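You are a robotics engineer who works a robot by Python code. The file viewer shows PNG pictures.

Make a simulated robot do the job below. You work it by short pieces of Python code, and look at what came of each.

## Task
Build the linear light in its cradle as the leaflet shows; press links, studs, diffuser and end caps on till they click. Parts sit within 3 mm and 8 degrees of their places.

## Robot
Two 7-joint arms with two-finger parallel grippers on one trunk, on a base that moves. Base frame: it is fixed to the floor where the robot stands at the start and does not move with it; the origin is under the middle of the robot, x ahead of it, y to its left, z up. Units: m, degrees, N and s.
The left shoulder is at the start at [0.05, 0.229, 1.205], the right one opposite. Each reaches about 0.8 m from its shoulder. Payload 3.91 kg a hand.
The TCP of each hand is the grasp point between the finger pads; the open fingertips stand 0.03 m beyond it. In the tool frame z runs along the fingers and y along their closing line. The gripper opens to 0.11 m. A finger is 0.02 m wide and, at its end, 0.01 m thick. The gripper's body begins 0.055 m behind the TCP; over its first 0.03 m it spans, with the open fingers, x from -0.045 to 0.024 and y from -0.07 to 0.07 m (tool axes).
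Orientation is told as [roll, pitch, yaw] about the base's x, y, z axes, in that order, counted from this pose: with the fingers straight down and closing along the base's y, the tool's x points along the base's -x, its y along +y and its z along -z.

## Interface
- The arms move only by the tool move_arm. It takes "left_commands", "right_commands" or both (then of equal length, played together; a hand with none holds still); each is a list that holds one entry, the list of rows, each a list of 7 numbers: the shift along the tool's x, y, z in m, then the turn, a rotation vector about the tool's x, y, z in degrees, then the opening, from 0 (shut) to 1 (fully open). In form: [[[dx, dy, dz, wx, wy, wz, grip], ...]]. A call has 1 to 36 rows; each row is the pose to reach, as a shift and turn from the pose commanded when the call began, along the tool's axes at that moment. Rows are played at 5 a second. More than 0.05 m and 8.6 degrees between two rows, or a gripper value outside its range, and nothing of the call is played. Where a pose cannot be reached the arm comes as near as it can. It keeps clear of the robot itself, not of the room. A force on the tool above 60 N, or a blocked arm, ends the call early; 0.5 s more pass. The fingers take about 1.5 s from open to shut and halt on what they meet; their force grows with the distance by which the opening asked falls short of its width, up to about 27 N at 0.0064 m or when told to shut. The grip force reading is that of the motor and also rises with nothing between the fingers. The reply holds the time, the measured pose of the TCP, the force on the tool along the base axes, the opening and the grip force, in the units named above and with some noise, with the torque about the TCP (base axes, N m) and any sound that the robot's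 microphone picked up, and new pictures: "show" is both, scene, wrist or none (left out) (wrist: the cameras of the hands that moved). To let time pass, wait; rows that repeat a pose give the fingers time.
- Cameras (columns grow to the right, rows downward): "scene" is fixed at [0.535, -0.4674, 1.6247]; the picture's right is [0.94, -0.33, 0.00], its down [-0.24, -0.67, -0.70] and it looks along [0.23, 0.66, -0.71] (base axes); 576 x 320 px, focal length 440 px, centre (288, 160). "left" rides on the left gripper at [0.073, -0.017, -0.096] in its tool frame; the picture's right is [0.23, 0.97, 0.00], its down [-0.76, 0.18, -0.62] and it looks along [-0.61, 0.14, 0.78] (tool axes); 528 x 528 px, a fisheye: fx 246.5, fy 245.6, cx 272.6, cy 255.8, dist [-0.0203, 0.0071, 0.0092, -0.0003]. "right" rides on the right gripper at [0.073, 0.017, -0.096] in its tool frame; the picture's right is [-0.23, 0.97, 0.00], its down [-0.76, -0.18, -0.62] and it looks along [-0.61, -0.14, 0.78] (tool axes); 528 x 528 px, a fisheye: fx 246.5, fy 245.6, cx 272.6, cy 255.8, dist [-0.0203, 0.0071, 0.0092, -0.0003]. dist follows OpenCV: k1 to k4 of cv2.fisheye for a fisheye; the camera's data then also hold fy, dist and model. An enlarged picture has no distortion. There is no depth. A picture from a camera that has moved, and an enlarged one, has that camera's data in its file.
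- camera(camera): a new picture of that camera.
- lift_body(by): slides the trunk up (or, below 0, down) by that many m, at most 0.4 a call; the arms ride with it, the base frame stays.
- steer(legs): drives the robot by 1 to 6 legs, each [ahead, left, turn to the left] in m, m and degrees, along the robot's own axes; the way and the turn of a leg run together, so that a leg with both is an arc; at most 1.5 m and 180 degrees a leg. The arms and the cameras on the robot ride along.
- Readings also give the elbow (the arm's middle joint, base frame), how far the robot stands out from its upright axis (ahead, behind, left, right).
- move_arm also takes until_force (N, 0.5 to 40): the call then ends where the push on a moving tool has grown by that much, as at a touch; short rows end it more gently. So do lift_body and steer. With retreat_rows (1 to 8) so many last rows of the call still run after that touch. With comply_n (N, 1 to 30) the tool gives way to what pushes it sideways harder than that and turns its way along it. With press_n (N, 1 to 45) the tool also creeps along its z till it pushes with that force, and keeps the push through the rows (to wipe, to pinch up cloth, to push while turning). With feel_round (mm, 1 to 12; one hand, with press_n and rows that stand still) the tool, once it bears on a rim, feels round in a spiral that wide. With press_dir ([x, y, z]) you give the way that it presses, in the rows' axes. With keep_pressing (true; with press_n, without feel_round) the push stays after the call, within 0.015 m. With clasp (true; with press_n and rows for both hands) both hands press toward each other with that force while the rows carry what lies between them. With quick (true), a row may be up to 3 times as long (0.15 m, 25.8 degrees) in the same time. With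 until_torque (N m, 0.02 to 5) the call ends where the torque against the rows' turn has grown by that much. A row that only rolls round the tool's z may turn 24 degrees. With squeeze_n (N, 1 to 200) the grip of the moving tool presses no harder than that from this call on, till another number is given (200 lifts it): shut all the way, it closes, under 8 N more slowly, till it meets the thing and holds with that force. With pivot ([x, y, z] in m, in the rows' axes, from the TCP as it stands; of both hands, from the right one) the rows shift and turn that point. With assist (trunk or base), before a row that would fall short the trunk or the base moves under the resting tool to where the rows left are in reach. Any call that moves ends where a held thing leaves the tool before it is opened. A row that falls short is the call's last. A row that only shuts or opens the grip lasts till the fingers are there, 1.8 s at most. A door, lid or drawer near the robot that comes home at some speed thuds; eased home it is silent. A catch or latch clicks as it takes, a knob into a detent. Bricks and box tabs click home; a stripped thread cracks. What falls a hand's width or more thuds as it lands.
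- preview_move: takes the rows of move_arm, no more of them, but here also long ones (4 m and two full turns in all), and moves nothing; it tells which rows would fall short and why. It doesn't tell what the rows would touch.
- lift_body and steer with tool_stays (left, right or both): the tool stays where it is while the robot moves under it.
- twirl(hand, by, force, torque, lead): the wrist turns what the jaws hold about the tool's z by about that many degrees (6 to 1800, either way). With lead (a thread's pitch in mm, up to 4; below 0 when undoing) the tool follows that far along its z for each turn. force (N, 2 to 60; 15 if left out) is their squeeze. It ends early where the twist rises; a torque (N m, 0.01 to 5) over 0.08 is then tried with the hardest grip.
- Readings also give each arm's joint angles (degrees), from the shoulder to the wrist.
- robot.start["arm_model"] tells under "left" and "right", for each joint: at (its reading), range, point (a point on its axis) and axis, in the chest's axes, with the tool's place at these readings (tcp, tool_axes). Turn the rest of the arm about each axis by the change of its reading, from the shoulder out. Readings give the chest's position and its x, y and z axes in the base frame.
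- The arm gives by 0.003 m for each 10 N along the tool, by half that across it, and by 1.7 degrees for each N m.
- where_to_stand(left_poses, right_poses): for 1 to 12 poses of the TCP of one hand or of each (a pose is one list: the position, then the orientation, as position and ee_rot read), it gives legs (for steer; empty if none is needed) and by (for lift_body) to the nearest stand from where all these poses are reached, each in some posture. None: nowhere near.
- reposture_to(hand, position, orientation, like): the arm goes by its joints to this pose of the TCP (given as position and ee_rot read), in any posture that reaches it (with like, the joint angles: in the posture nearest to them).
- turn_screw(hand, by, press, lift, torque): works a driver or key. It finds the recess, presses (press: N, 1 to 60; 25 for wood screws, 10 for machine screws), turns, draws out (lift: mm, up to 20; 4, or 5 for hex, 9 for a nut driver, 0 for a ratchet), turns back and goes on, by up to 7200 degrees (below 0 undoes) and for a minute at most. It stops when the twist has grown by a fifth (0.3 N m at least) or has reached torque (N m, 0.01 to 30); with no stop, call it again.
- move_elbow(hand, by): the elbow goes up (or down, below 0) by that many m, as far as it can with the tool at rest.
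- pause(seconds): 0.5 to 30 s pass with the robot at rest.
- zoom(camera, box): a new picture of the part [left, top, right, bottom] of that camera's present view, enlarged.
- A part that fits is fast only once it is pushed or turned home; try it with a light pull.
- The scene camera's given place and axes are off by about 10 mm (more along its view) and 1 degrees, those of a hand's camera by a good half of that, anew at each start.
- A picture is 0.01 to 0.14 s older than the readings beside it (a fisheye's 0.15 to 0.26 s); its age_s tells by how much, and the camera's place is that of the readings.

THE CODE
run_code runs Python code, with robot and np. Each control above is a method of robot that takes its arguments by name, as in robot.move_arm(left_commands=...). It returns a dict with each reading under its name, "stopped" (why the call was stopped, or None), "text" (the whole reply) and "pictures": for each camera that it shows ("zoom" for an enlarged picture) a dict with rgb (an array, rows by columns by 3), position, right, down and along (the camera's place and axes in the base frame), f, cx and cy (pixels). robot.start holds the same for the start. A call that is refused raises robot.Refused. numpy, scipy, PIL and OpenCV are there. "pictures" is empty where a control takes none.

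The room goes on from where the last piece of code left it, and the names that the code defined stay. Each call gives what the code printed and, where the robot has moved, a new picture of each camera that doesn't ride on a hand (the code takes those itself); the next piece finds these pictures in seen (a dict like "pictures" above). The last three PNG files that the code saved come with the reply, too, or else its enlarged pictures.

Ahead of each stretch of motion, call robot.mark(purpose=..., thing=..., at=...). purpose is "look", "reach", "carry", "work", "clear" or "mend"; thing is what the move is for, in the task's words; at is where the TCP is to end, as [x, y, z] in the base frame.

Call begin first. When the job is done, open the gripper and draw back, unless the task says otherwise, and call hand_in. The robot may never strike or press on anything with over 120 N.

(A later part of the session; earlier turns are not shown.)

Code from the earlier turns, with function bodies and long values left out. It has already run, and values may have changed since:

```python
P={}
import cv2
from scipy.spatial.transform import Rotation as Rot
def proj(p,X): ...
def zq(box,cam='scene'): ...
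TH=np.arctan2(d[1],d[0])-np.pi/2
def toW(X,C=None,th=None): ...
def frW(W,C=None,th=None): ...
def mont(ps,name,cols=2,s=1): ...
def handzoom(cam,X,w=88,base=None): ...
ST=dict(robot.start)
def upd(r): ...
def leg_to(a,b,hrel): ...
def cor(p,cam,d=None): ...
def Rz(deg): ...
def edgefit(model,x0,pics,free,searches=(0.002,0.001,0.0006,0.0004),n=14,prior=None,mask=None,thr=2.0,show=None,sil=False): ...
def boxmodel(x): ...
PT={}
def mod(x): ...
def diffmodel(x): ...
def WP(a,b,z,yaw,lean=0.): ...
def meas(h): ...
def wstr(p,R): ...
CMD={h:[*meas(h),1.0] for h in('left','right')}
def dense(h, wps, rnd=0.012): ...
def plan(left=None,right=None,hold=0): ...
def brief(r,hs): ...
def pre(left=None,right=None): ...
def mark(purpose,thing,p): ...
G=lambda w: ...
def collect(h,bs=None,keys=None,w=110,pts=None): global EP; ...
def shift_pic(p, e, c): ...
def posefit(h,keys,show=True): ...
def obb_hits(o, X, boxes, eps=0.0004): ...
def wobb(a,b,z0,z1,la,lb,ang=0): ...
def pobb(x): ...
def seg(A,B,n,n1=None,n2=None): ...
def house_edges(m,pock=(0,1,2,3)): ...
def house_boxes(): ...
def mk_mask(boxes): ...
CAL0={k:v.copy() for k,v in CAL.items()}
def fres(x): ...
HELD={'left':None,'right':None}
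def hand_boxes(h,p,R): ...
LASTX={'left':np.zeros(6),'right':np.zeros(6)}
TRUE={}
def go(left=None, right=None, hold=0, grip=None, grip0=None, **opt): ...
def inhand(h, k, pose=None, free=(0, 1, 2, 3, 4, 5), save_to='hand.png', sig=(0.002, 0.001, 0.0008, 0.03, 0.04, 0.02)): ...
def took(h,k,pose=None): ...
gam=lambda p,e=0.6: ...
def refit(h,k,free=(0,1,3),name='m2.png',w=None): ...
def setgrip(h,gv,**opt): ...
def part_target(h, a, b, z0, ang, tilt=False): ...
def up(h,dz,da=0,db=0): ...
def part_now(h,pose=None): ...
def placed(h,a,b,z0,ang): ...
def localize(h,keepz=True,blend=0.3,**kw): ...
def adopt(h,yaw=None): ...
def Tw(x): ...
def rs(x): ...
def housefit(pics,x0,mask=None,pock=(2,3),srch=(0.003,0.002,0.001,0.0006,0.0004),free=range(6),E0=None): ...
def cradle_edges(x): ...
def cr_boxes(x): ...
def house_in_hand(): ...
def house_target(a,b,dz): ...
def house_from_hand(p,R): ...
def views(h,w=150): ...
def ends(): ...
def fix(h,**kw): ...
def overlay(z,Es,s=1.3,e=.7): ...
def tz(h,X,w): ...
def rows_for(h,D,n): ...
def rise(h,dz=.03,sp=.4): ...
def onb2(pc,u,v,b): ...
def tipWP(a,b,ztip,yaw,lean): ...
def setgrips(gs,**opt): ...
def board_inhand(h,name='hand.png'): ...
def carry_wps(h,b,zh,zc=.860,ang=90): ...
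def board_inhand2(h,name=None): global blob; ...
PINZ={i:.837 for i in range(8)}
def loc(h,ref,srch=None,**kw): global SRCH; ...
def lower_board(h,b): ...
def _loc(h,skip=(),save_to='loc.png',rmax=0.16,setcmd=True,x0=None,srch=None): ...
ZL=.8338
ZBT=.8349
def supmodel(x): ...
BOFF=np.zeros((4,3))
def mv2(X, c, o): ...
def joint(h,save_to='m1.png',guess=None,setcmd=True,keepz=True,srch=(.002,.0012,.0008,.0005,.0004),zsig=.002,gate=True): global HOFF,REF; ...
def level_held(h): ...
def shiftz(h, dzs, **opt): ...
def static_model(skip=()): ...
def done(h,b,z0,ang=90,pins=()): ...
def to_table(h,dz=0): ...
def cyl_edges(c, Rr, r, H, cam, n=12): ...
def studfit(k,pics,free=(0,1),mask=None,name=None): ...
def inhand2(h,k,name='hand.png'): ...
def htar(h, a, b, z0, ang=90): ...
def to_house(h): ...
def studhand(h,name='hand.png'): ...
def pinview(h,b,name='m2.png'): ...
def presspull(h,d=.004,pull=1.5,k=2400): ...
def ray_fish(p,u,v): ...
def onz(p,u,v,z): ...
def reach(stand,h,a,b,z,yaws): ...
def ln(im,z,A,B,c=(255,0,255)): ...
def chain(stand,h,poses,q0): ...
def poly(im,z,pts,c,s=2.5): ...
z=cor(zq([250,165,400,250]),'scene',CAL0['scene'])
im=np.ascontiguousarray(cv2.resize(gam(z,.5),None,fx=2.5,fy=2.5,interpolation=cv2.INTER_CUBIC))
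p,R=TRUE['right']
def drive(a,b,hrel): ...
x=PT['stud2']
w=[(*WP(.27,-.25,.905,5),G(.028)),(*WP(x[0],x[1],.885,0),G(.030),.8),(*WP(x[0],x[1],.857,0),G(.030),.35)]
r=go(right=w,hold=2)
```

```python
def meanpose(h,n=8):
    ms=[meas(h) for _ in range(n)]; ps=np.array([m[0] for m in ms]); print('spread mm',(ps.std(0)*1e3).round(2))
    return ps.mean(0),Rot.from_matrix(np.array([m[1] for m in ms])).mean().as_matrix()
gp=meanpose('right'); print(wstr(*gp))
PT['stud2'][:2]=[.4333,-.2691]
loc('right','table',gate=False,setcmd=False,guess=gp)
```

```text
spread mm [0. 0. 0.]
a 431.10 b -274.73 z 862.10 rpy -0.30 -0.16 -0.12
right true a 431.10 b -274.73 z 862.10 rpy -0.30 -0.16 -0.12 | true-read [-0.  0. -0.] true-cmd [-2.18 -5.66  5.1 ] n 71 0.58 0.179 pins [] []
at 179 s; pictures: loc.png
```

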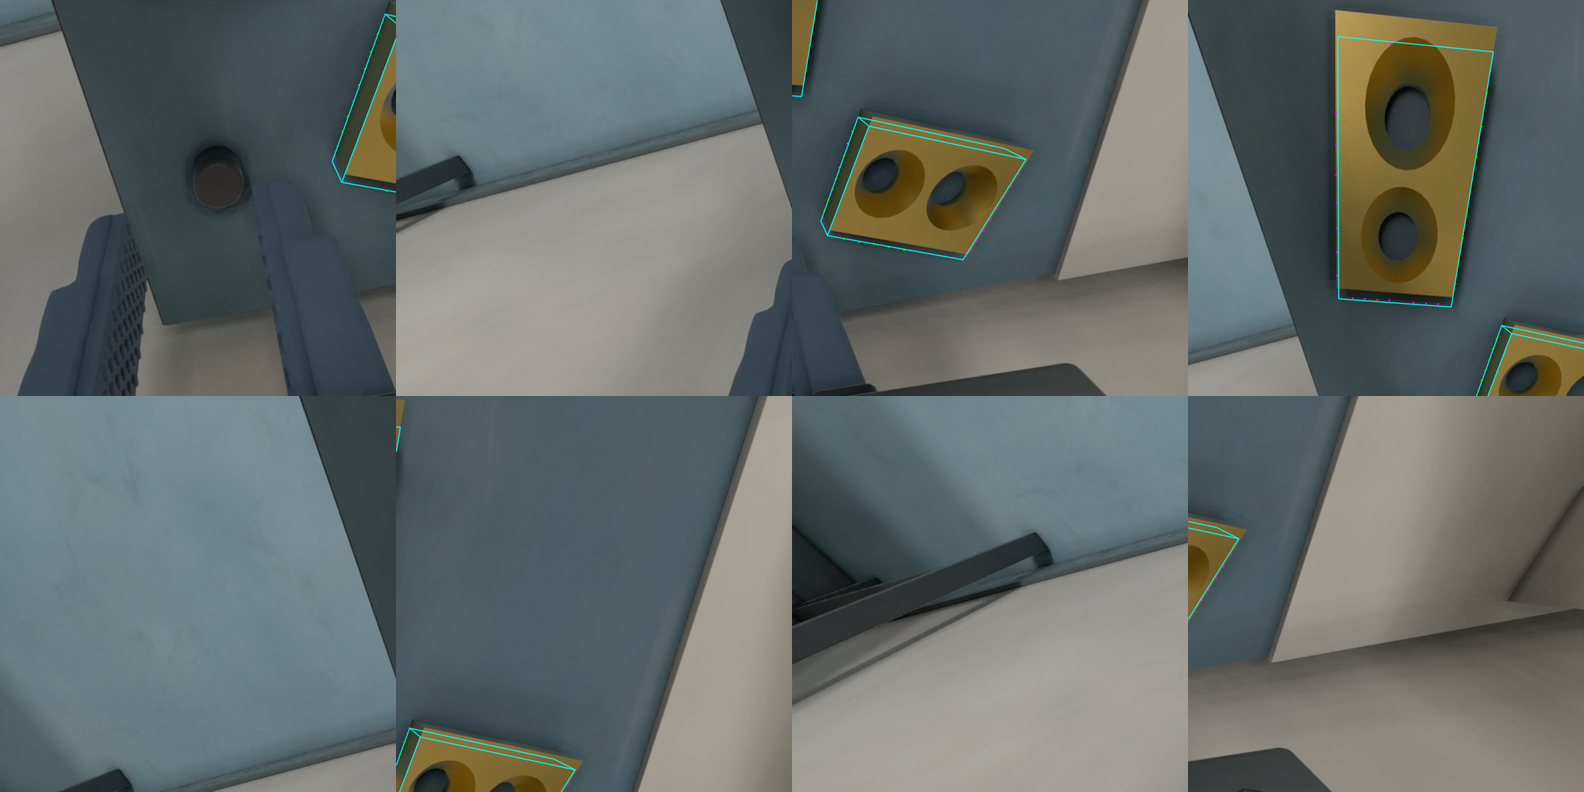

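```python
def mapfit(h,keys,save_to='m1.png',tilt=.004,srch=(.005,.003,.002,.001,.0006,.0004),keepz=False):
    p,R=meas(h); pics=views(h)
    for k in keys:
        X=frW(np.r_[PT[k][:2],PT[k][2]+PT[k][6]/2]); d=np.linalg.norm(X-P[h]['position'])
        pics.append(cor(handzoom(h,X,float(np.clip(PT[k][4]/d*246*1.4+25,88,200)),cor(P[h],h)),h))
    HB=hand_boxes(h,p,R); x0=np.r_[.0005,.001,.001,np.concatenate([[PT[k][0],PT[k][1],np.radians(PT[k][3])] for k in keys])]
    def full(x): return np.r_[0,0,x[0],x[1],x[2],0]
    def mod(x):
        Rm=Rot.from_rotvec([x[1],x[2],0]).as_matrix(); E=[]
        for i,k in enumerate(keys):
            v=PT[k].copy(); v[0],v[1],v[3]=x[3+3*i],x[4+3*i],np.degrees(x[5+3*i])
            E+=[(p+(A-p-[0,0,x[0]])@Rm,p+(B-p-[0,0,x[0]])@Rm,n1,n2) for A,B,n1,n2 in boxmodel(v)]
        return E
    x,inf=edgefit(mod,x0,pics,range(len(x0)),searches=srch,n=12,mask=mk_mask(HB),thr=3,prior=lambda x:np.r_[x[0]/.004,x[1:3]/tilt*2])
    for i,k in enumerate(keys):
        old=PT[k].copy(); PT[k][0],PT[k][1],PT[k][3]=x[3+3*i],x[4+3*i],np.degrees(x[5+3*i]); print(k,(PT[k][:2]*1e3).round(2),PT[k][3].round(2),'was',(old[:2]*1e3).round(2),old[3].round(2))
    LASTX[h]=full(x); TRUE[h]=(p+[0,0,x[0]],Rot.from_rotvec([x[1],x[2],0]).as_matrix()@R); print('true',wstr(*TRUE[h]),inf['n'],round(inf['inl'],2),round(inf['med'],3))
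    if save_to: mont(inf['ims'][-len(keys):],save_to,len(keys),1)
print(PT['ref3'][4:],PT['ref4'][4:],PT['ref1'][4:],PT['ref2'][4:])
mapfit('right',['ref3','ref4'])
x=PT['stud2']; studfit('stud2',[tz('right',frW([x[0],x[1],.803]),88)],name='m2.png')
```

```text
[0.0581 0.0401 0.0139] [0.0581 0.0401 0.0139] [0.0581 0.0401 0.0139] [0.0581 0.0399 0.0139]
ref3 [ 345.58 -247.08] -17.74 was [ 352.49 -250.34] -16.87
ref4 [ 422.28 -197.47] 65.03 was [ 430.01 -200.12] 66.27
true a 431.10 b -274.73 z 857.26 rpy 1.74 4.89 -0.04 365 0.89 0.112
stud2 [ 429.5  -267.15  797.4     0.     13.59   13.59   11.48] 17 1.0 0.055
at 179 s; pictures: m1.png, m2.png
```

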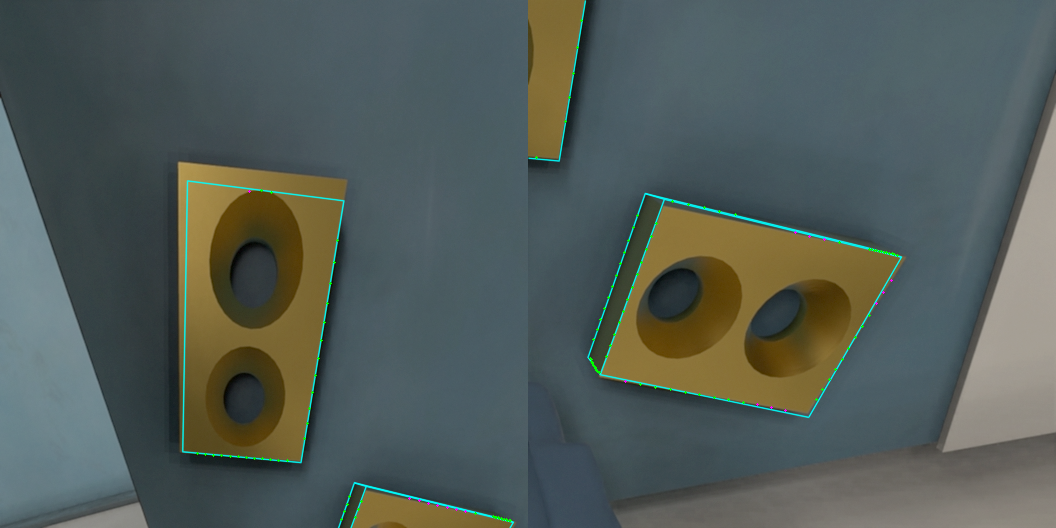

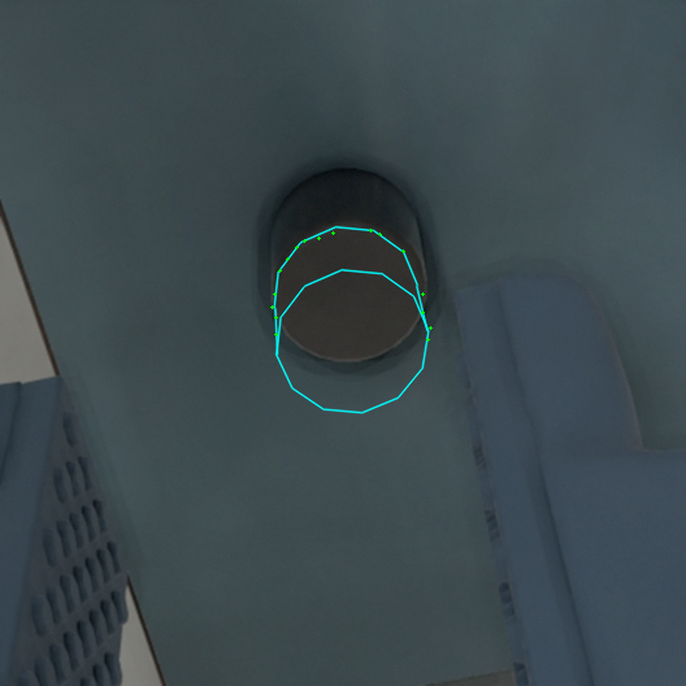

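```python
def mapfit(h,keys,save_to='m1.png',tilt=None,srch=(.002,.001,.0006,.0004),dz=.0005):
    p,R=meas(h); pics=[]
    for k in keys:
        X=frW(np.r_[PT[k][:2],PT[k][2]+PT[k][6]/2]); d=np.linalg.norm(X-P[h]['position'])
        pics.append(cor(handzoom(h,X,float(np.clip(PT[k][4]/d*246*1.4+25,88,200)),cor(P[h],h)),h))
    HB=hand_boxes(h,p,R); x0=np.r_[dz,0,0,np.concatenate([[PT[k][0],PT[k][1],np.radians(PT[k][3])] for k in keys])]
    def mod(x):
        Rm=Rot.from_rotvec([x[1],x[2],0]).as_matrix(); E=[]
        for i,k in enumerate(keys):
            v=PT[k].copy(); v[0],v[1],v[3]=x[3+3*i],x[4+3*i],np.degrees(x[5+3*i])
            E+=[(p+(A-p-[0,0,x[0]])@Rm,p+(B-p-[0,0,x[0]])@Rm,n1,n2) for A,B,n1,n2 in boxmodel(v)]
        return E
    x,inf=edgefit(mod,x0,pics,[i for i in range(len(x0)) if tilt or i not in(1,2)],searches=srch,n=12,mask=mk_mask(HB),thr=3,prior=lambda x:np.r_[x[0]/.004,x[1:3]/(tilt or 1)*4])
    for i,k in enumerate(keys):
        old=PT[k].copy(); PT[k][0],PT[k][1],PT[k][3]=x[3+3*i],x[4+3*i],np.degrees(x[5+3*i]); print(k,(PT[k][:2]*1e3).round(2),PT[k][3].round(2),'was',(old[:2]*1e3).round(2),old[3].round(2))
    LASTX[h]=np.r_[0,0,x[0],x[1],x[2],0]; TRUE[h]=(p+[0,0,x[0]],Rot.from_rotvec([x[1],x[2],0]).as_matrix()@R); print('true',wstr(*TRUE[h]),inf['n'],round(inf['inl'],2),round(inf['med'],3))
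    if save_to: mont(inf['ims'],save_to,len(keys),1)
def topcorners(h,k):
    X=frW(np.r_[PT[k][:2],PT[k][2]+PT[k][6]]); z=cor(handzoom(h,X,150,cor(P[h],h)),h); im=z['rgb'].astype(float)
    m=((im[...,0]-im[...,2]>25)&(im[...,0]>im[...,1]*1.08)).astype(np.uint8); m=cv2.morphologyEx(m,cv2.MORPH_OPEN,np.ones((3,3)))
    cs=cv2.findContours(m,cv2.RETR_EXTERNAL,cv2.CHAIN_APPROX_NONE)[0]; u=proj(z,X)[0]
    c=max(cs,key=lambda c:cv2.pointPolygonTest(c,(float(u[0]),float(u[1])),True))[:,0]+.5
    d=((c[:,0]-z['cx'])/z['f'])[:,None]*z['right']+((c[:,1]-z['cy'])/z['f'])[:,None]*z['down']+z['along']
    Q=z['position']+d*((X[2]-z['position'][2])/d[:,2])[:,None]; Q=np.array([toW(q) for q in Q])
    return cv2.minAreaRect((Q[:,:2]*1e3).astype(np.float32))
PT['ref3'][[0,1,3]]=[.3525,-.2503,-16.9]; PT['ref4'][[0,1,3]]=[.430,-.2001,66.3]; PT['stud2'][:2]=[.4333,-.2691]
for k in('ref3','ref4'): print(k,topcorners('right',k))
```

```text
ref3 ((348.9921569824219, -249.6255645751953), (41.1524772644043, 59.33934020996094), 73.0987319946289)
ref4 ((427.61590576171875, -198.81210327148438), (59.203094482421875, 41.046138763427734), 66.46424102783203)
at 179 s; pictures: 1442_zoom.png, 1443_zoom.png
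```

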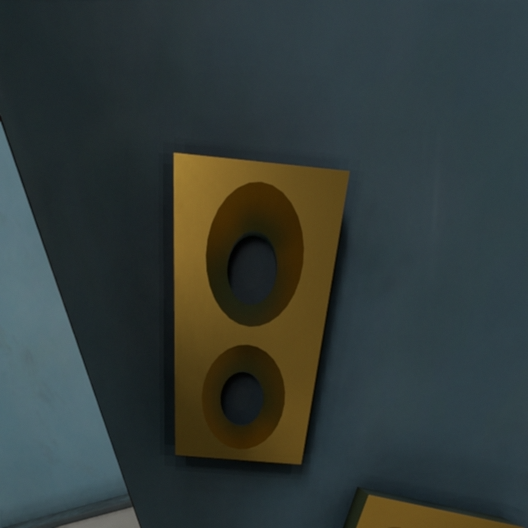

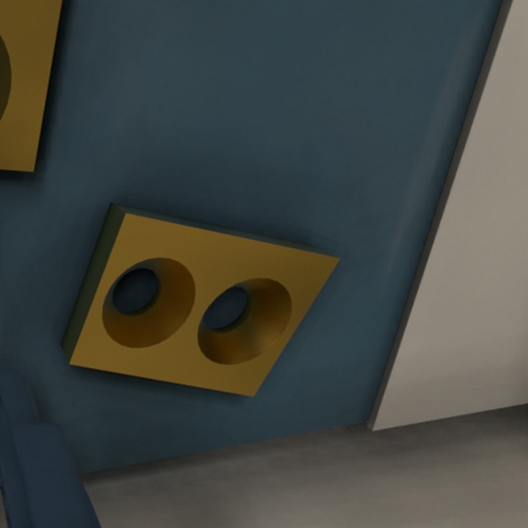

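```python
PT['ref3'][[0,1,3]]=[.3492,-.2498,-16.9]; PT['ref4'][[0,1,3]]=[.4263,-.2000,66.4]
mapfit('right',['ref3','ref4'],dz=-.003,srch=(.001,.0006,.0004))
mapfit('right',['ref3','ref4'],dz=LASTX['right'][2],srch=(.0006,.0004),tilt=.003)
PT['stud2'][:2]=[.4300,-.2691]
x=PT['stud2']; studfit('stud2',[tz('right',frW([x[0],x[1],.803]),88)],name='m2.png')
z=tz('right',frW([.5,-.65,0]),88); im=np.ascontiguousarray(gam(z,.6))
for a_,c in ((.48,(255,255,0)),(.50,(255,0,0)),(.52,(0,255,0))): ln(im,z,[a_,-.45,0],[a_,-.9,0],c)
mont([im],'m3.png',1,1.5)
```

```text
ref3 [ 349.16 -249.78] -16.94 was [ 349.2 -249.8] -16.9
ref4 [ 426.53 -199.55] 66.31 was [ 426.3 -200. ] 66.4
true a 431.10 b -274.73 z 859.73 rpy -0.30 -0.16 -0.12 143 0.88 0.057
ref3 [ 349.24 -249.62] -16.95 was [ 349.16 -249.78] -16.94
ref4 [ 426.64 -199.37] 66.27 was [ 426.53 -199.55] 66.31
true a 431.10 b -274.73 z 859.63 rpy -0.13 -0.24 -0.12 142 0.89 0.04
stud2 [ 430.1  -267.97  797.4     0.     13.59   13.59   11.48] 54 1.0 0.104
at 179 s; pictures: m1.png, m2.png, m3.png
```

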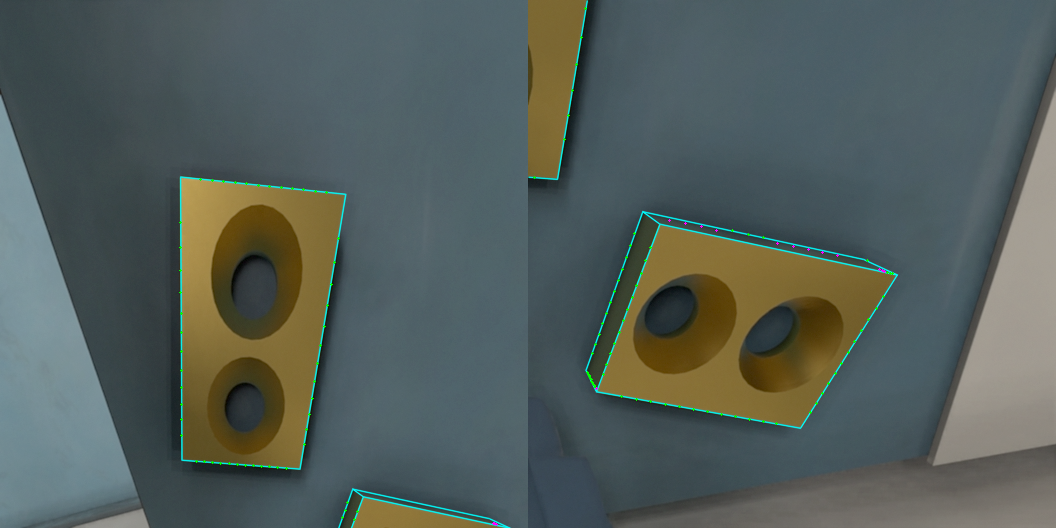

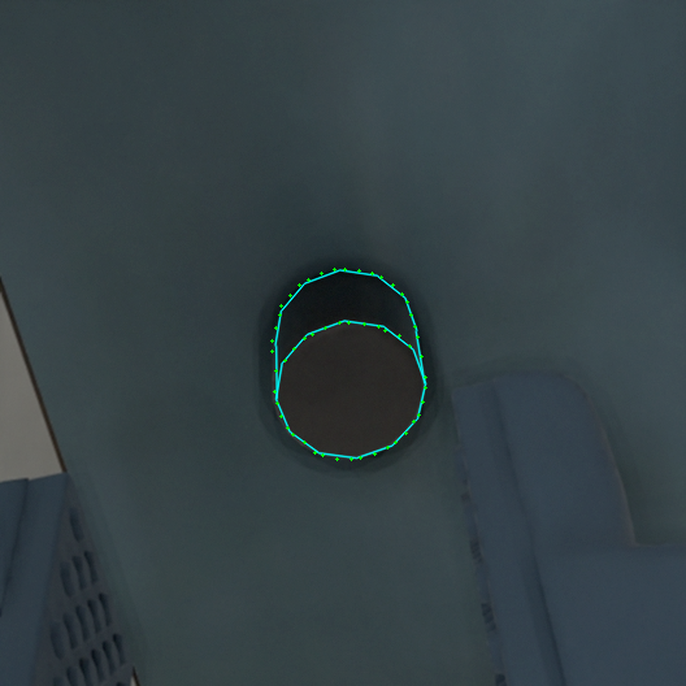

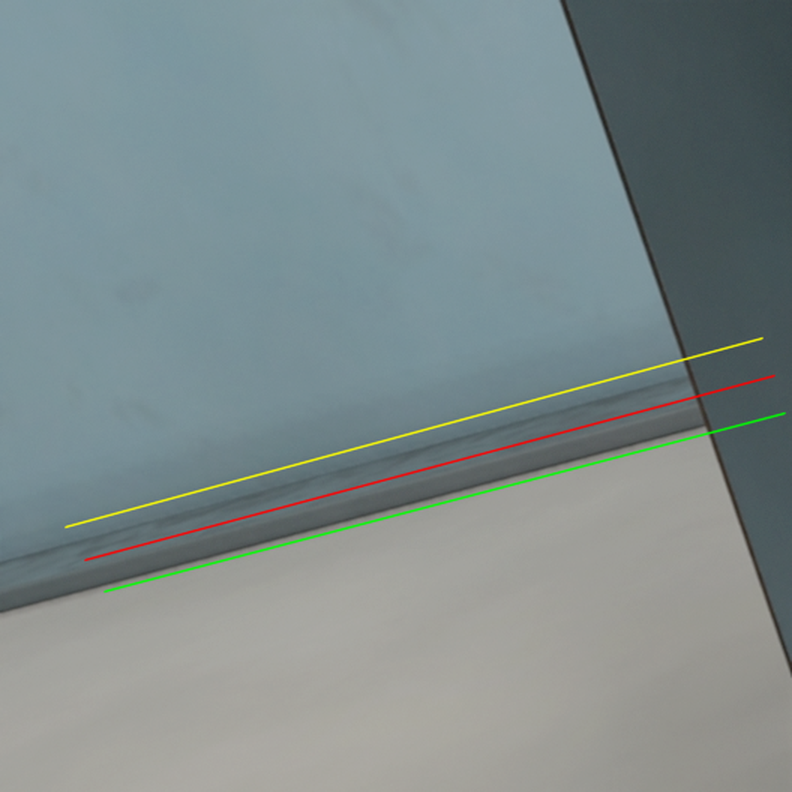

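```python
PT['stud2'][4:7]=[.0135,.0135,.012]; studfit('stud2',[tz('right',frW([x[0],x[1],.803]),88)])
CMD['right'][0]=TRUE['right'][0].copy()
x=PT['stud2']
w=[(*WP(x[0],x[1],.852,0),G(.030),.2),(*WP(x[0],x[1],ZL,0),G(.030),.25)]
mark('reach','black stud',w[-1][0]); r=go(right=w,hold=2)
assert abs(r['right_wrist_force'][2])<2
loc('right','table',save_to='m1.png',keepz=False); studfit('stud2',[tz('right',frW([x[0],x[1],.803]),88)],name='m2.png')
```

```text
stud2 [ 429.9  -267.97  797.4     0.     13.5    13.5    12.  ] 52 1.0 0.081
right F(a,b,z) [-0.2 -0.3 -0.6] T [0.04, -0.01, 0.02] open 0.0302 grip 0.1 q [67.9, 47.0, -84.8, 37.2, -90.7, 71.4, -155.3]
t 180.0 stopped None ["right joints allow a turn about the tool's z of: [320.0, -10.0]"] chest z 1.2058
   right est a 430.52 b -268.04 z 832.51 rpy -0.11 -0.22 -0.07 | off aim mm [ 0.62 -0.07 -1.29] rows 7
right true a 431.42 b -267.23 z 829.42 rpy 2.19 3.27 0.99 | true-read [ 0.89  0.81 -5.56] true-cmd [ 1.51  0.74 -4.38] n 91 0.81 0.16 pins [] []
Traceback (most recent call last):
  File "code129", line 7, in <module>
    loc('right','table',save_to='m1.png',keepz=False); studfit('stud2',[tz('right',frW([x[0],x[1],.803]),88)],name='m2.png')
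    ~~~^^^^^^^^^^^^^^^^^^^^^^^^^^^^^^^^^^^^^^^^^^^^^^
  File "code71", line 6, in loc
    return _locg(h,ref,**kw)
  File "code69", line 7, in loc
    CMD[h][0],CMD[h][1]=old; raise AssertionError('implausible fit')
                             ^^^^^^^^^^^^^^^^^^^^^^^^^^^^^^^^^^^^^^^
AssertionError: implausible fit
at 180 s; pictures: scene, m1.png
```

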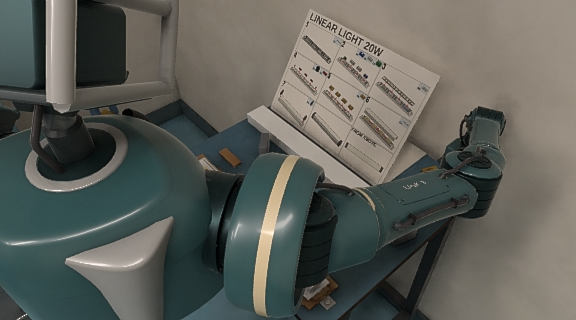

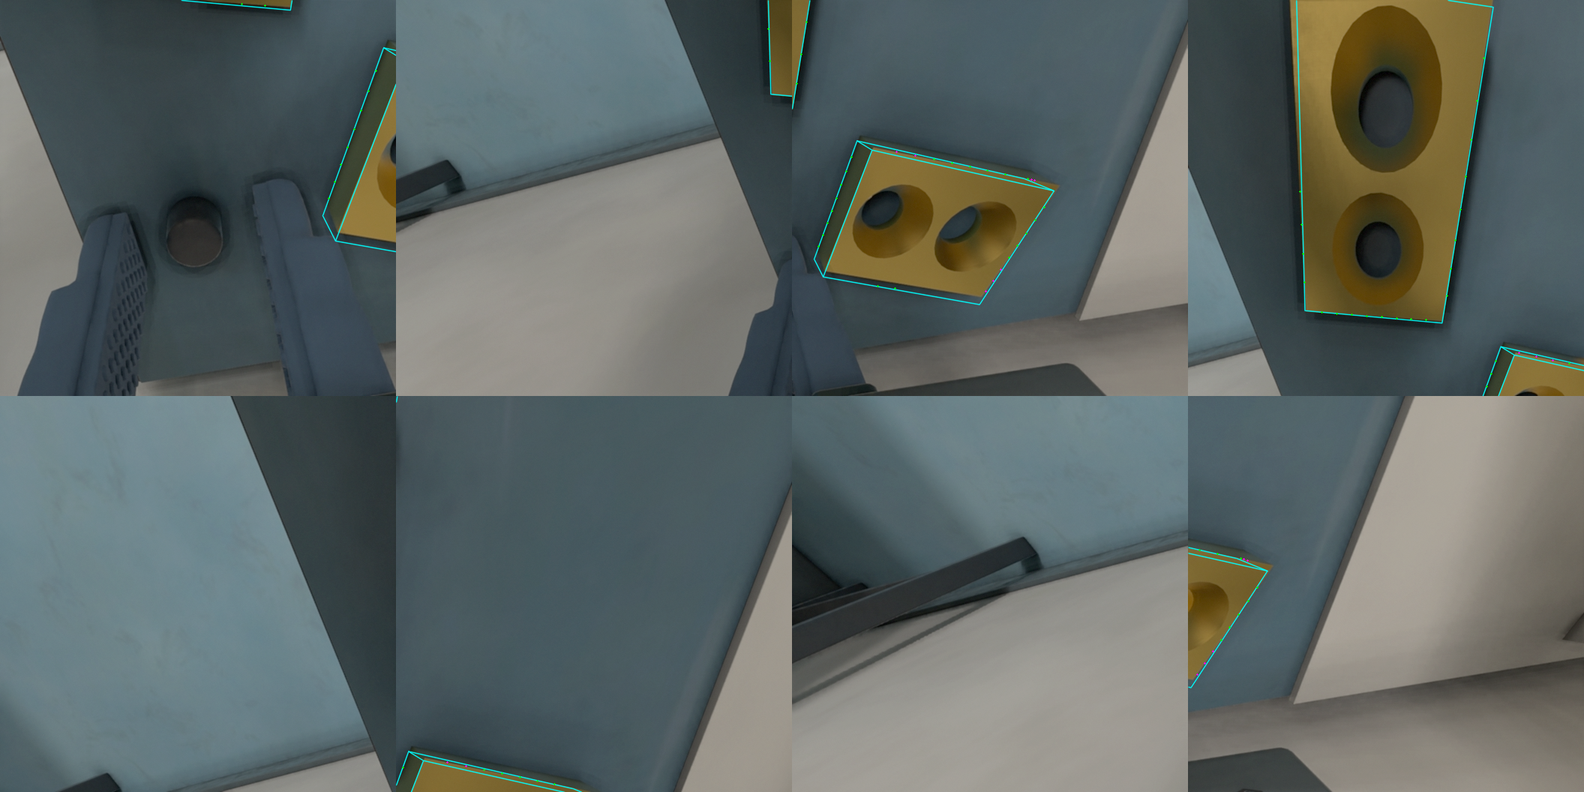

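```python
r=setgrip('right',0,squeeze_n=27)
loc('right','table',srch=(.0012,.0008,.0005,.0004),save_to='m1.png',keepz=False,gate=False,setcmd=False)
x=PT['stud2']; studfit('stud2',[tz('right',frW([x[0],x[1],.803]),88)])
took('right','stud2',TRUE['right']); print(HELD['right'][1]*1e3); level_held('right'); studhand('right')
```

```text
right F(a,b,z) [-0.3 -0.9 -0.6] T [0.01, 0.0, 0.0] open 0.0131 grip 27.4 q [67.9, 47.0, -84.8, 37.2, -90.7, 71.3, -155.3]
t 180.8 stopped None ["right joints allow a turn about the tool's z of: [320.0, -10.0]"] chest z 1.2058
right true a 430.11 b -267.48 z 833.21 rpy 0.03 -0.09 -0.10 | true-read [-0.42  0.57 -1.67] true-cmd [ 0.21  0.49 -0.59] n 125 0.98 0.025 pins [] []
stud2 [ 429.69 -267.59  797.4     0.     13.5    13.5    12.  ] 50 1.0 0.158
[ 0.4695 -0.1278 29.813 ]
stud2 in hand [ 0.45 -0.01 29.81] moved [-0.02  0.12  0.  ] 33 1.0 0.098
at 181 s; pictures: scene, m1.png, hand.png
```

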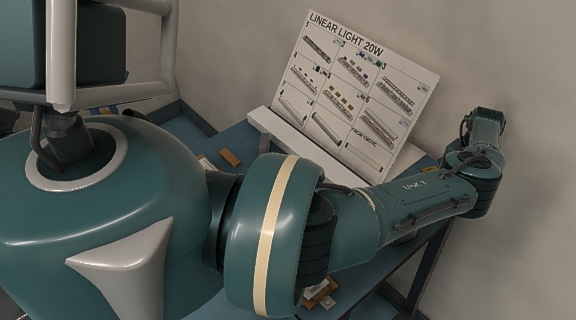

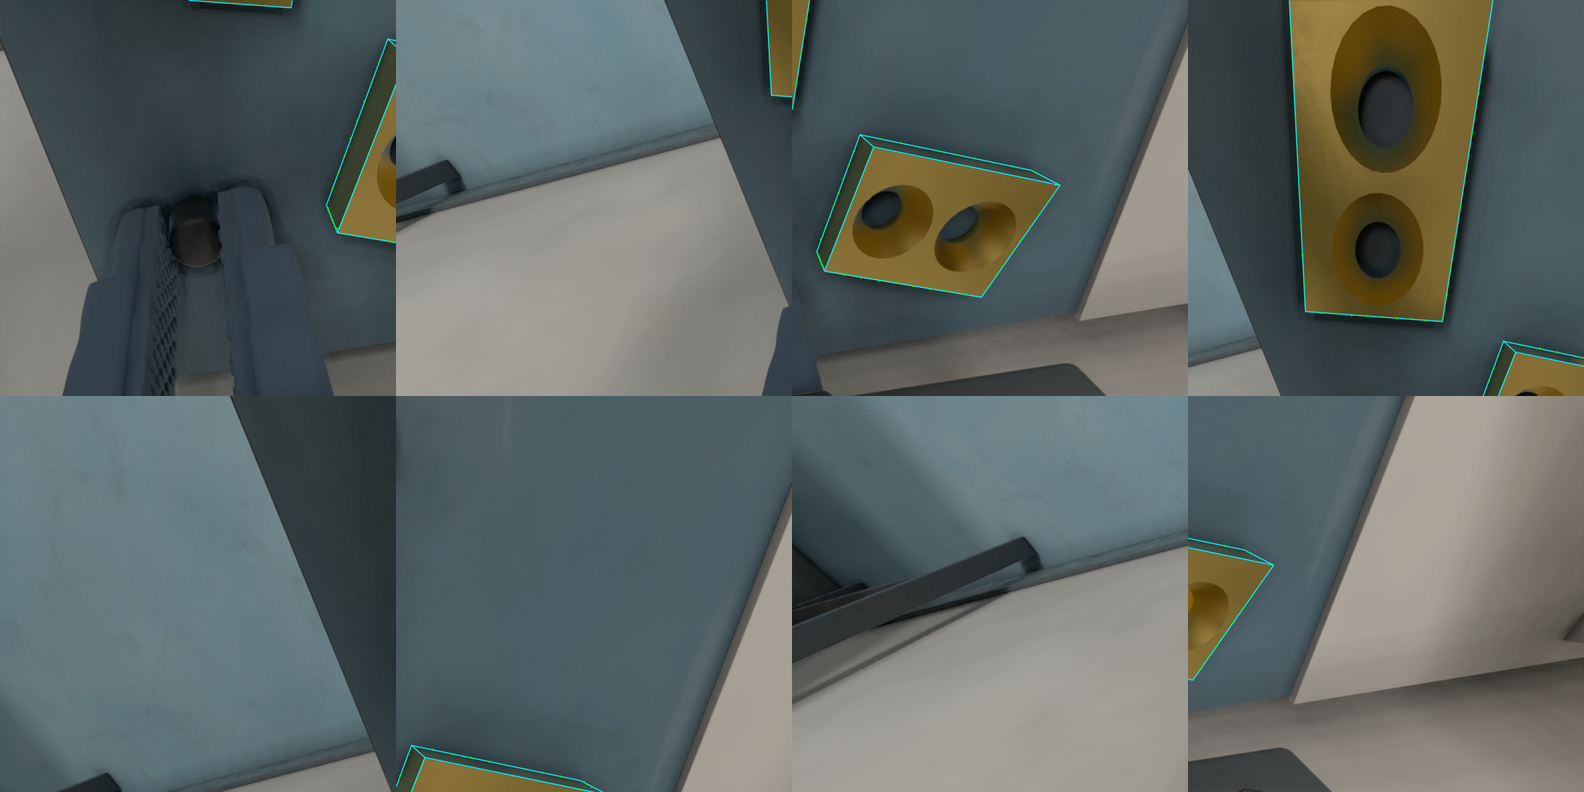

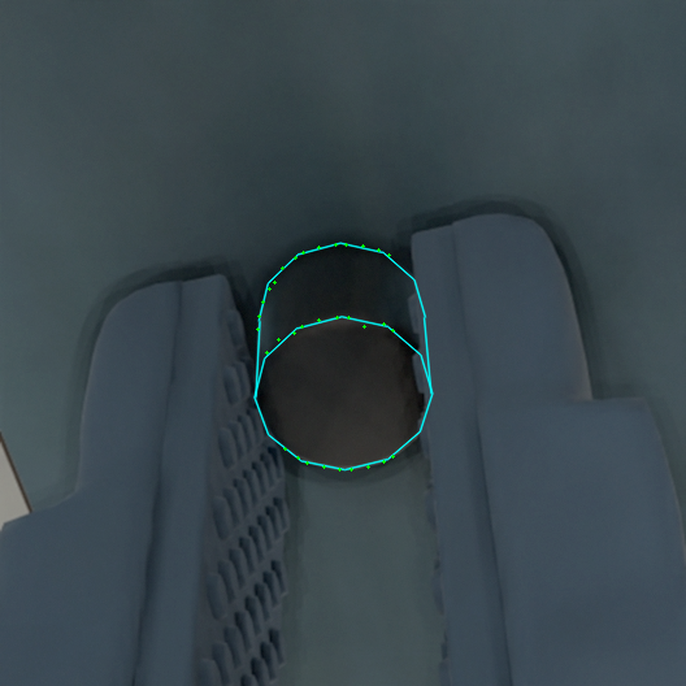

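```python
w=[(*up('right',.04),0,.6),(*WP(.27,-.23,.905,0),0),(*WP(.10,-.02,.91,0),0),(*htar('right',0,.1975,.873,0),0,.9),(*htar('right',0,.1975,.858,0),0,.2)]
pre(right=w)
mark('carry','black stud',w[-1][0]); go(right=w,hold=2)
gp=meas('right'); print('read',wstr(*gp))
z=cor(robot.zoom(camera='right',box=[170,130,370,330])['pictures']['zoom'],'right'); mont([gam(z,.7)],'m1.png',1,1.5)
```

```text
23 every row is in reach
right F(a,b,z) [-0.9 -0.3 -0.5] T [-0.02, 0.0, 0.04] open 0.0131 grip 27.1 q [72.8, -8.8, -90.1, 62.0, -106.4, 84.7, -73.5]
t 185.9 stopped None ["right joints allow a turn about the tool's z of: [260.0, -100.0]"] chest z 1.2061
   right est a 3.46 b 201.05 z 889.13 rpy 0.05 -0.11 -0.03 | off aim mm [ 3.16  3.79 -4.68] rows 25
read a 3.88 b 200.48 z 890.81 rpy -0.27 -0.18 -0.00
at 186 s; pictures: scene, m1.png
```

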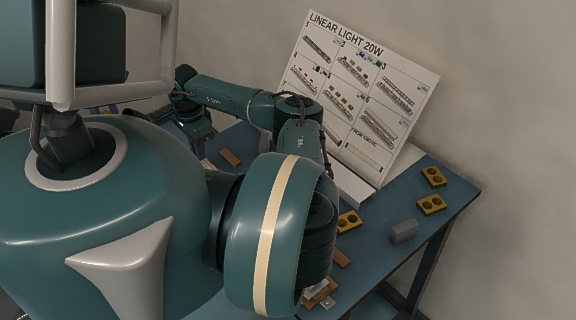

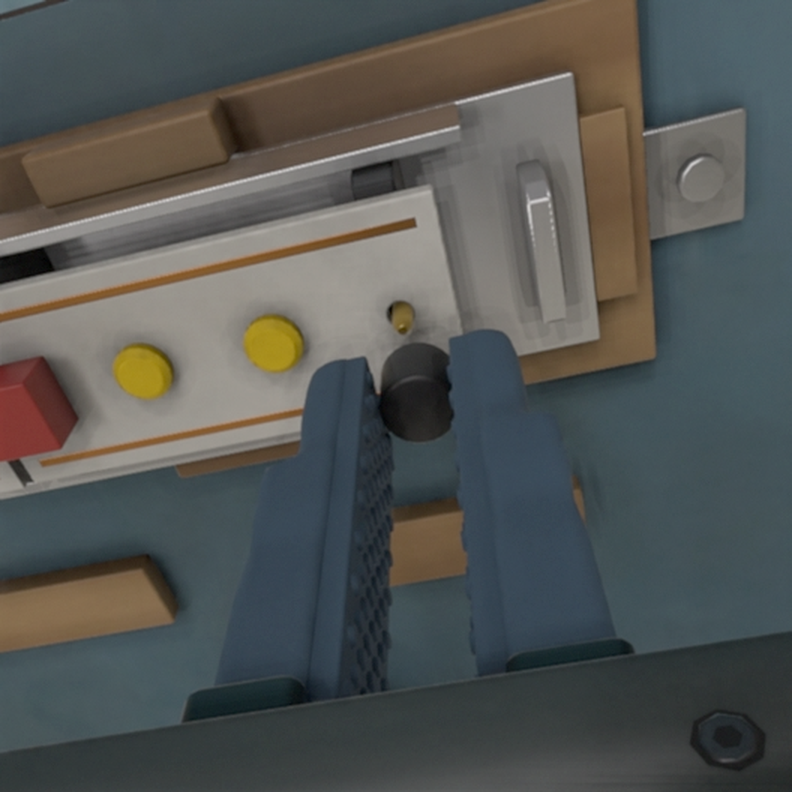

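```python
to_house('right'); BOFF[:]=0
joint('right',guess=(gp[0]+[0,0,.001],CMD['right'][1]),keepz=False); studhand('right',None); part_now('right'); pinview('right',.1975)
```

```text
right in housing frame a 5.22 b 199.53 z 889.59 rpy -0.10 0.04 -0.25 | vs guess [ 1.35 -0.95 -2.21] n 255 0.93 0.09 housing [0.26 0.86] -0.02
   boards [[0.24, -0.59, -0.56], [0.18, -0.38, -0.47], [0.0, 0.0, 0.0], [0.0, 0.0, 0.0]] pts [('pin', 197, [-0.1, 0.3]), ('led', 144, [0.0, -0.0]), ('led', 66, [0.1, -0.1])]
stud2 in hand [ 0.46  0.05 29.81] moved [0.02 0.06 0.  ] 33 1.0 0.079
   stud2 bottom centre [  4.73 199.52 853.78] roll,pitch,yaw [-0.1   0.04 -0.15]
at 186 s; pictures: m1.png, m2.png
```

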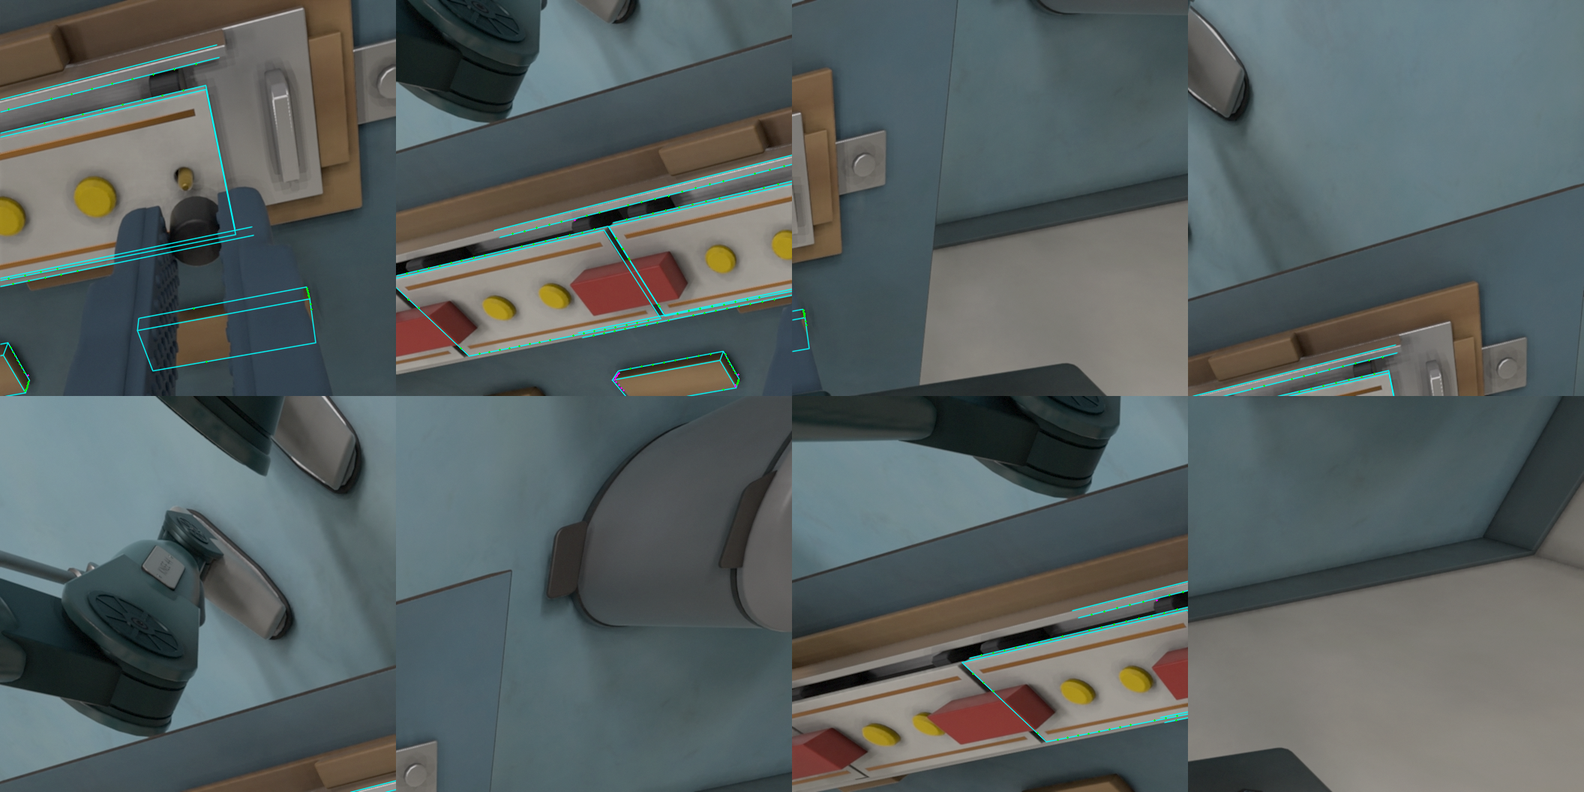

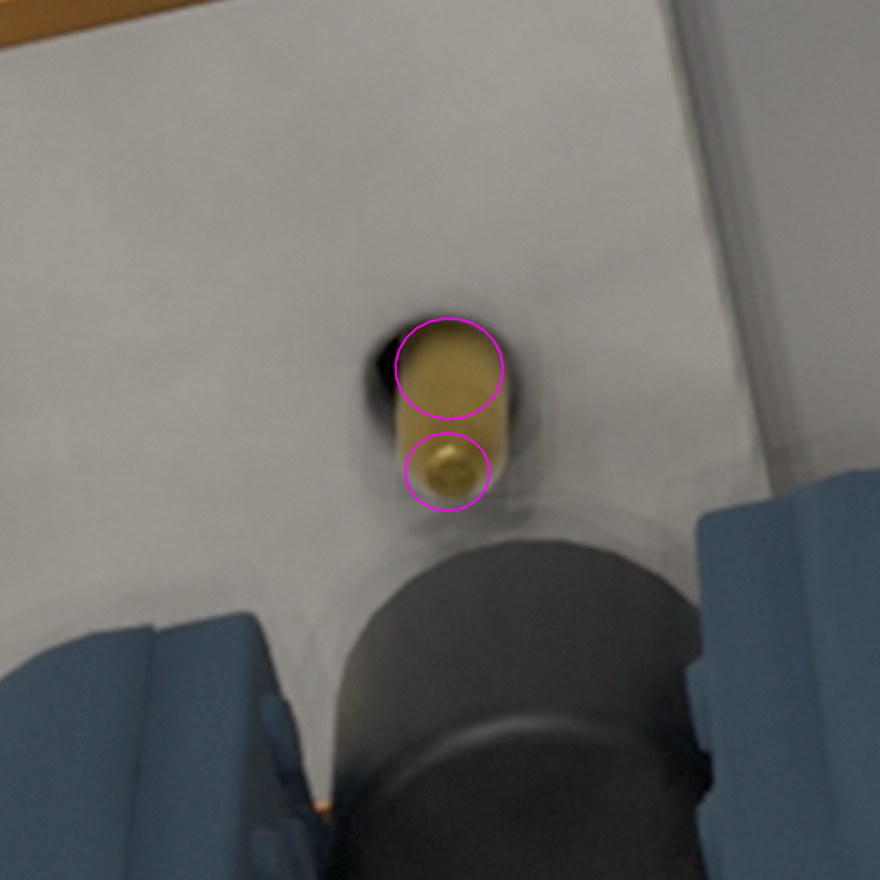

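```python
w=[(*part_target('right',0,.1975,.8485,0),0,.08)]
mark('carry','black stud',w[-1][0]); r=go(right=w,hold=2)
PINZ.pop(0,None); joint('right',save_to=None); part_now('right'); pinview('right',.1975)
```

```text
right F(a,b,z) [ 1.2  0.2 -0.4] T [0.01, 0.01, 0.0] open 0.0131 grip 26.9 q [72.3, -8.7, -90.6, 62.6, -106.7, 84.4, -72.7]
t 187.4 stopped None ["right joints allow a turn about the tool's z of: [260.0, -100.0]"] chest z 1.2061
   right est a 1.12 b 197.91 z 884.96 rpy -0.15 -0.00 -0.29 | off aim mm [0.66 0.47 0.65] rows 7
right in housing frame a 0.74 b 197.52 z 883.99 rpy -0.11 0.00 -0.14 | vs guess [ 0.28  0.08 -0.32] n 227 0.91 0.073 housing [0.16 0.8 ] -0.01
   boards [[0.17, -0.6, -0.49], [0.24, -0.41, -0.44], [0.0, 0.0, 0.0], [0.0, 0.0, 0.0]] pts [('led', 144, [0.0, 0.0]), ('led', 66, [0.1, -0.0])]
   stud2 bottom centre [  0.27 197.51 848.18] roll,pitch,yaw [-0.11  0.   -0.04]
at 187 s; pictures: scene, m2.png
```

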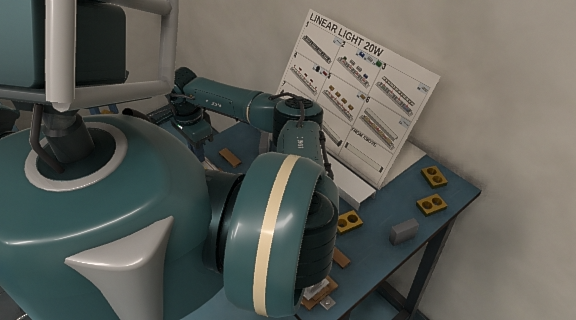

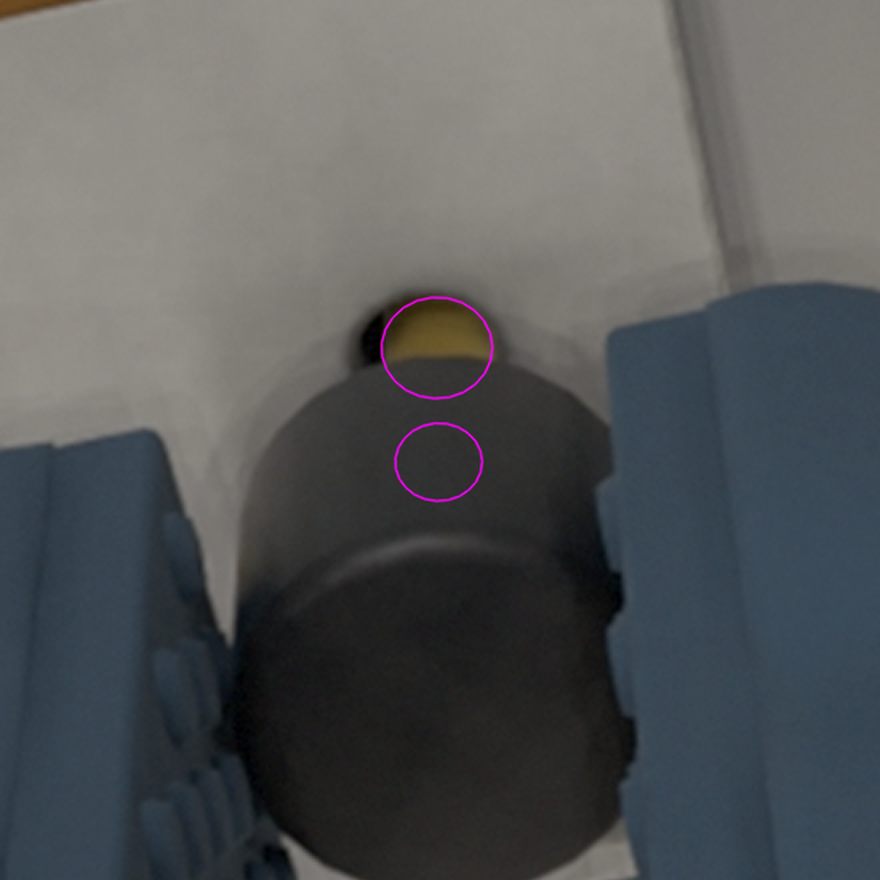

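```python
w=[(*part_target('right',0,.1975,ZBT-.0015,0),0,.08)]
mark('work','black stud',w[-1][0]); r=go(right=w,until_force=7); print(r.get('heard'))
```

```text
right F(a,b,z) [-0.8 -1.4  0.5] T [-0.08, -0.01, 0.01] open 0.0131 grip 27.0 q [71.3, -9.3, -91.3, 61.1, -107.1, 83.2, -73.4]
t 189.6 stopped stopped in row 7 (right hand): the force on the tool changed by as much as was asked; the commanded pose now lies on the row's line, as far along as the tool got ["right joints allow a turn about the tool's z of: [260.0, -100.0]", 'heard: snap', "stopped in row 7 (right hand): the force on the tool changed by as much as was asked; the commanded pose now lies on the row's line, as far along as the tool got"] chest z 1.206
   right est a 0.28 b 197.74 z 872.52 rpy -0.14 0.14 -0.08 | off aim mm [-0.18  0.3   3.31] rows 7
snap
at 190 s; pictures: scene
```

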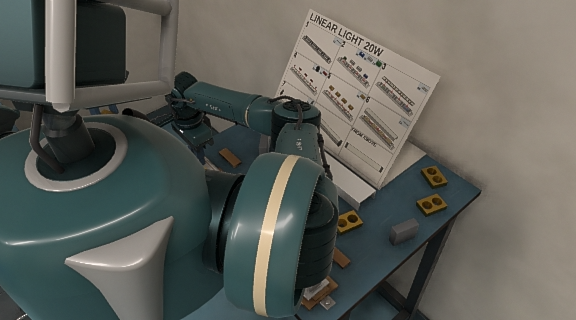

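```python
r=presspull('right',d=.005,pull=2.0,k=2200)
g=part_target('right',0,.1975,ZBT,0)
joint('right',setcmd=False,guess=g,save_to=None); studhand('right'); part_now('right')
```

```text
right F(a,b,z) [-0.8 -5.4 11.8] T [-0.13, -0.03, -0.04] open 0.0131 grip 26.5 q [71.2, -9.5, -91.4, 60.7, -107.1, 83.2, -73.6]
t 190.4 stopped None ["right joints allow a turn about the tool's z of: [260.0, -100.0]"] chest z 1.2058
press [0.95, -4.15, 11.05] None
right F(a,b,z) [-1.  -2.4  0.7] T [-0.1, 0.04, 0.04] open 0.0131 grip 26.7 q [71.3, -9.3, -91.4, 61.0, -107.1, 83.2, -73.4]
t 191.3 stopped None ["right joints allow a turn about the tool's z of: [260.0, -100.0]"] chest z 1.206
pull [0.08, -2.58, 0.63] None
right in housing frame a -0.12 b 197.88 z 872.27 rpy -0.30 0.06 -0.09 | vs guess [-0.59  0.44  1.55] n 174 0.95 0.043 housing [0.31 0.61] 0.0
   boards [[0.1, -0.6, -0.45], [1.21, -0.53, -0.01], [0.0, 0.0, 0.0], [0.0, 0.0, 0.0]] pts [('led', 144, [-0.0, -0.0]), ('led', 66, [0.6, 0.6])]
stud2 in hand [ 0.5   0.1  29.81] moved [0.04 0.05 0.  ] 33 1.0 0.093
   stud2 bottom centre [ -0.67 197.79 836.45] roll,pitch,yaw [-0.3   0.07  0.01]
at 191 s; pictures: scene, hand.png
```

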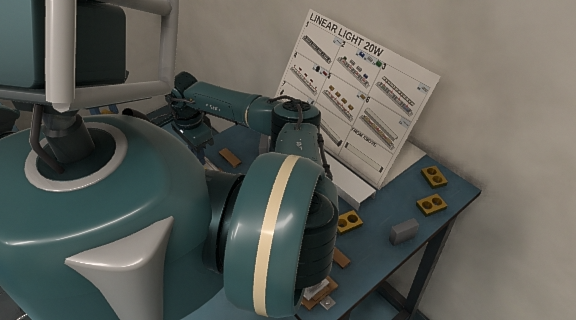

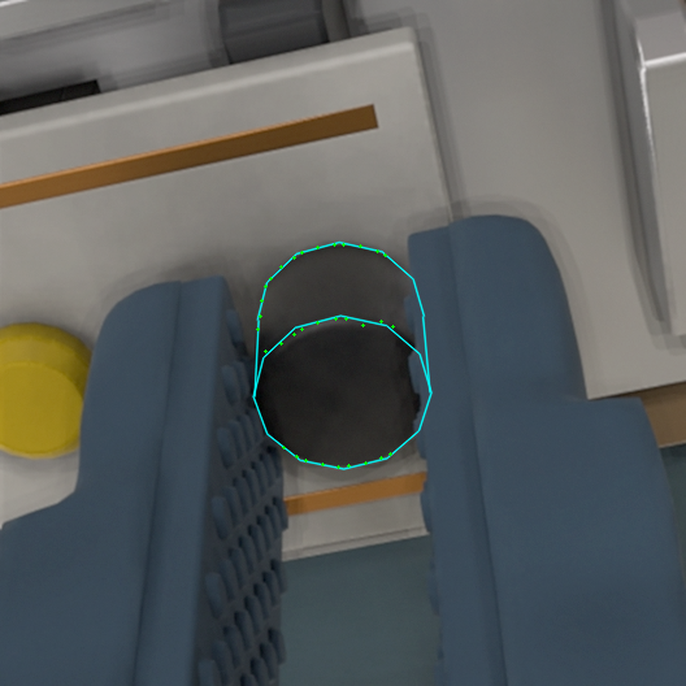

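```python
r=shiftz('right',[.001,.001,.001]); print(r['right_mean force'],r.get('heard'))
```

```text
right F(a,b,z) [-1.9 -2.3 -2.2] T [-0.07, -0.01, 0.0] open 0.0131 grip 27.4 q [71.3, -9.3, -91.4, 61.1, -107.0, 83.2, -73.4]
t 192.0 stopped None ["right joints allow a turn about the tool's z of: [260.0, -100.0]"] chest z 1.206
[-0.44, -2.24, -2.1] None
at 192 s; pictures: scene
```

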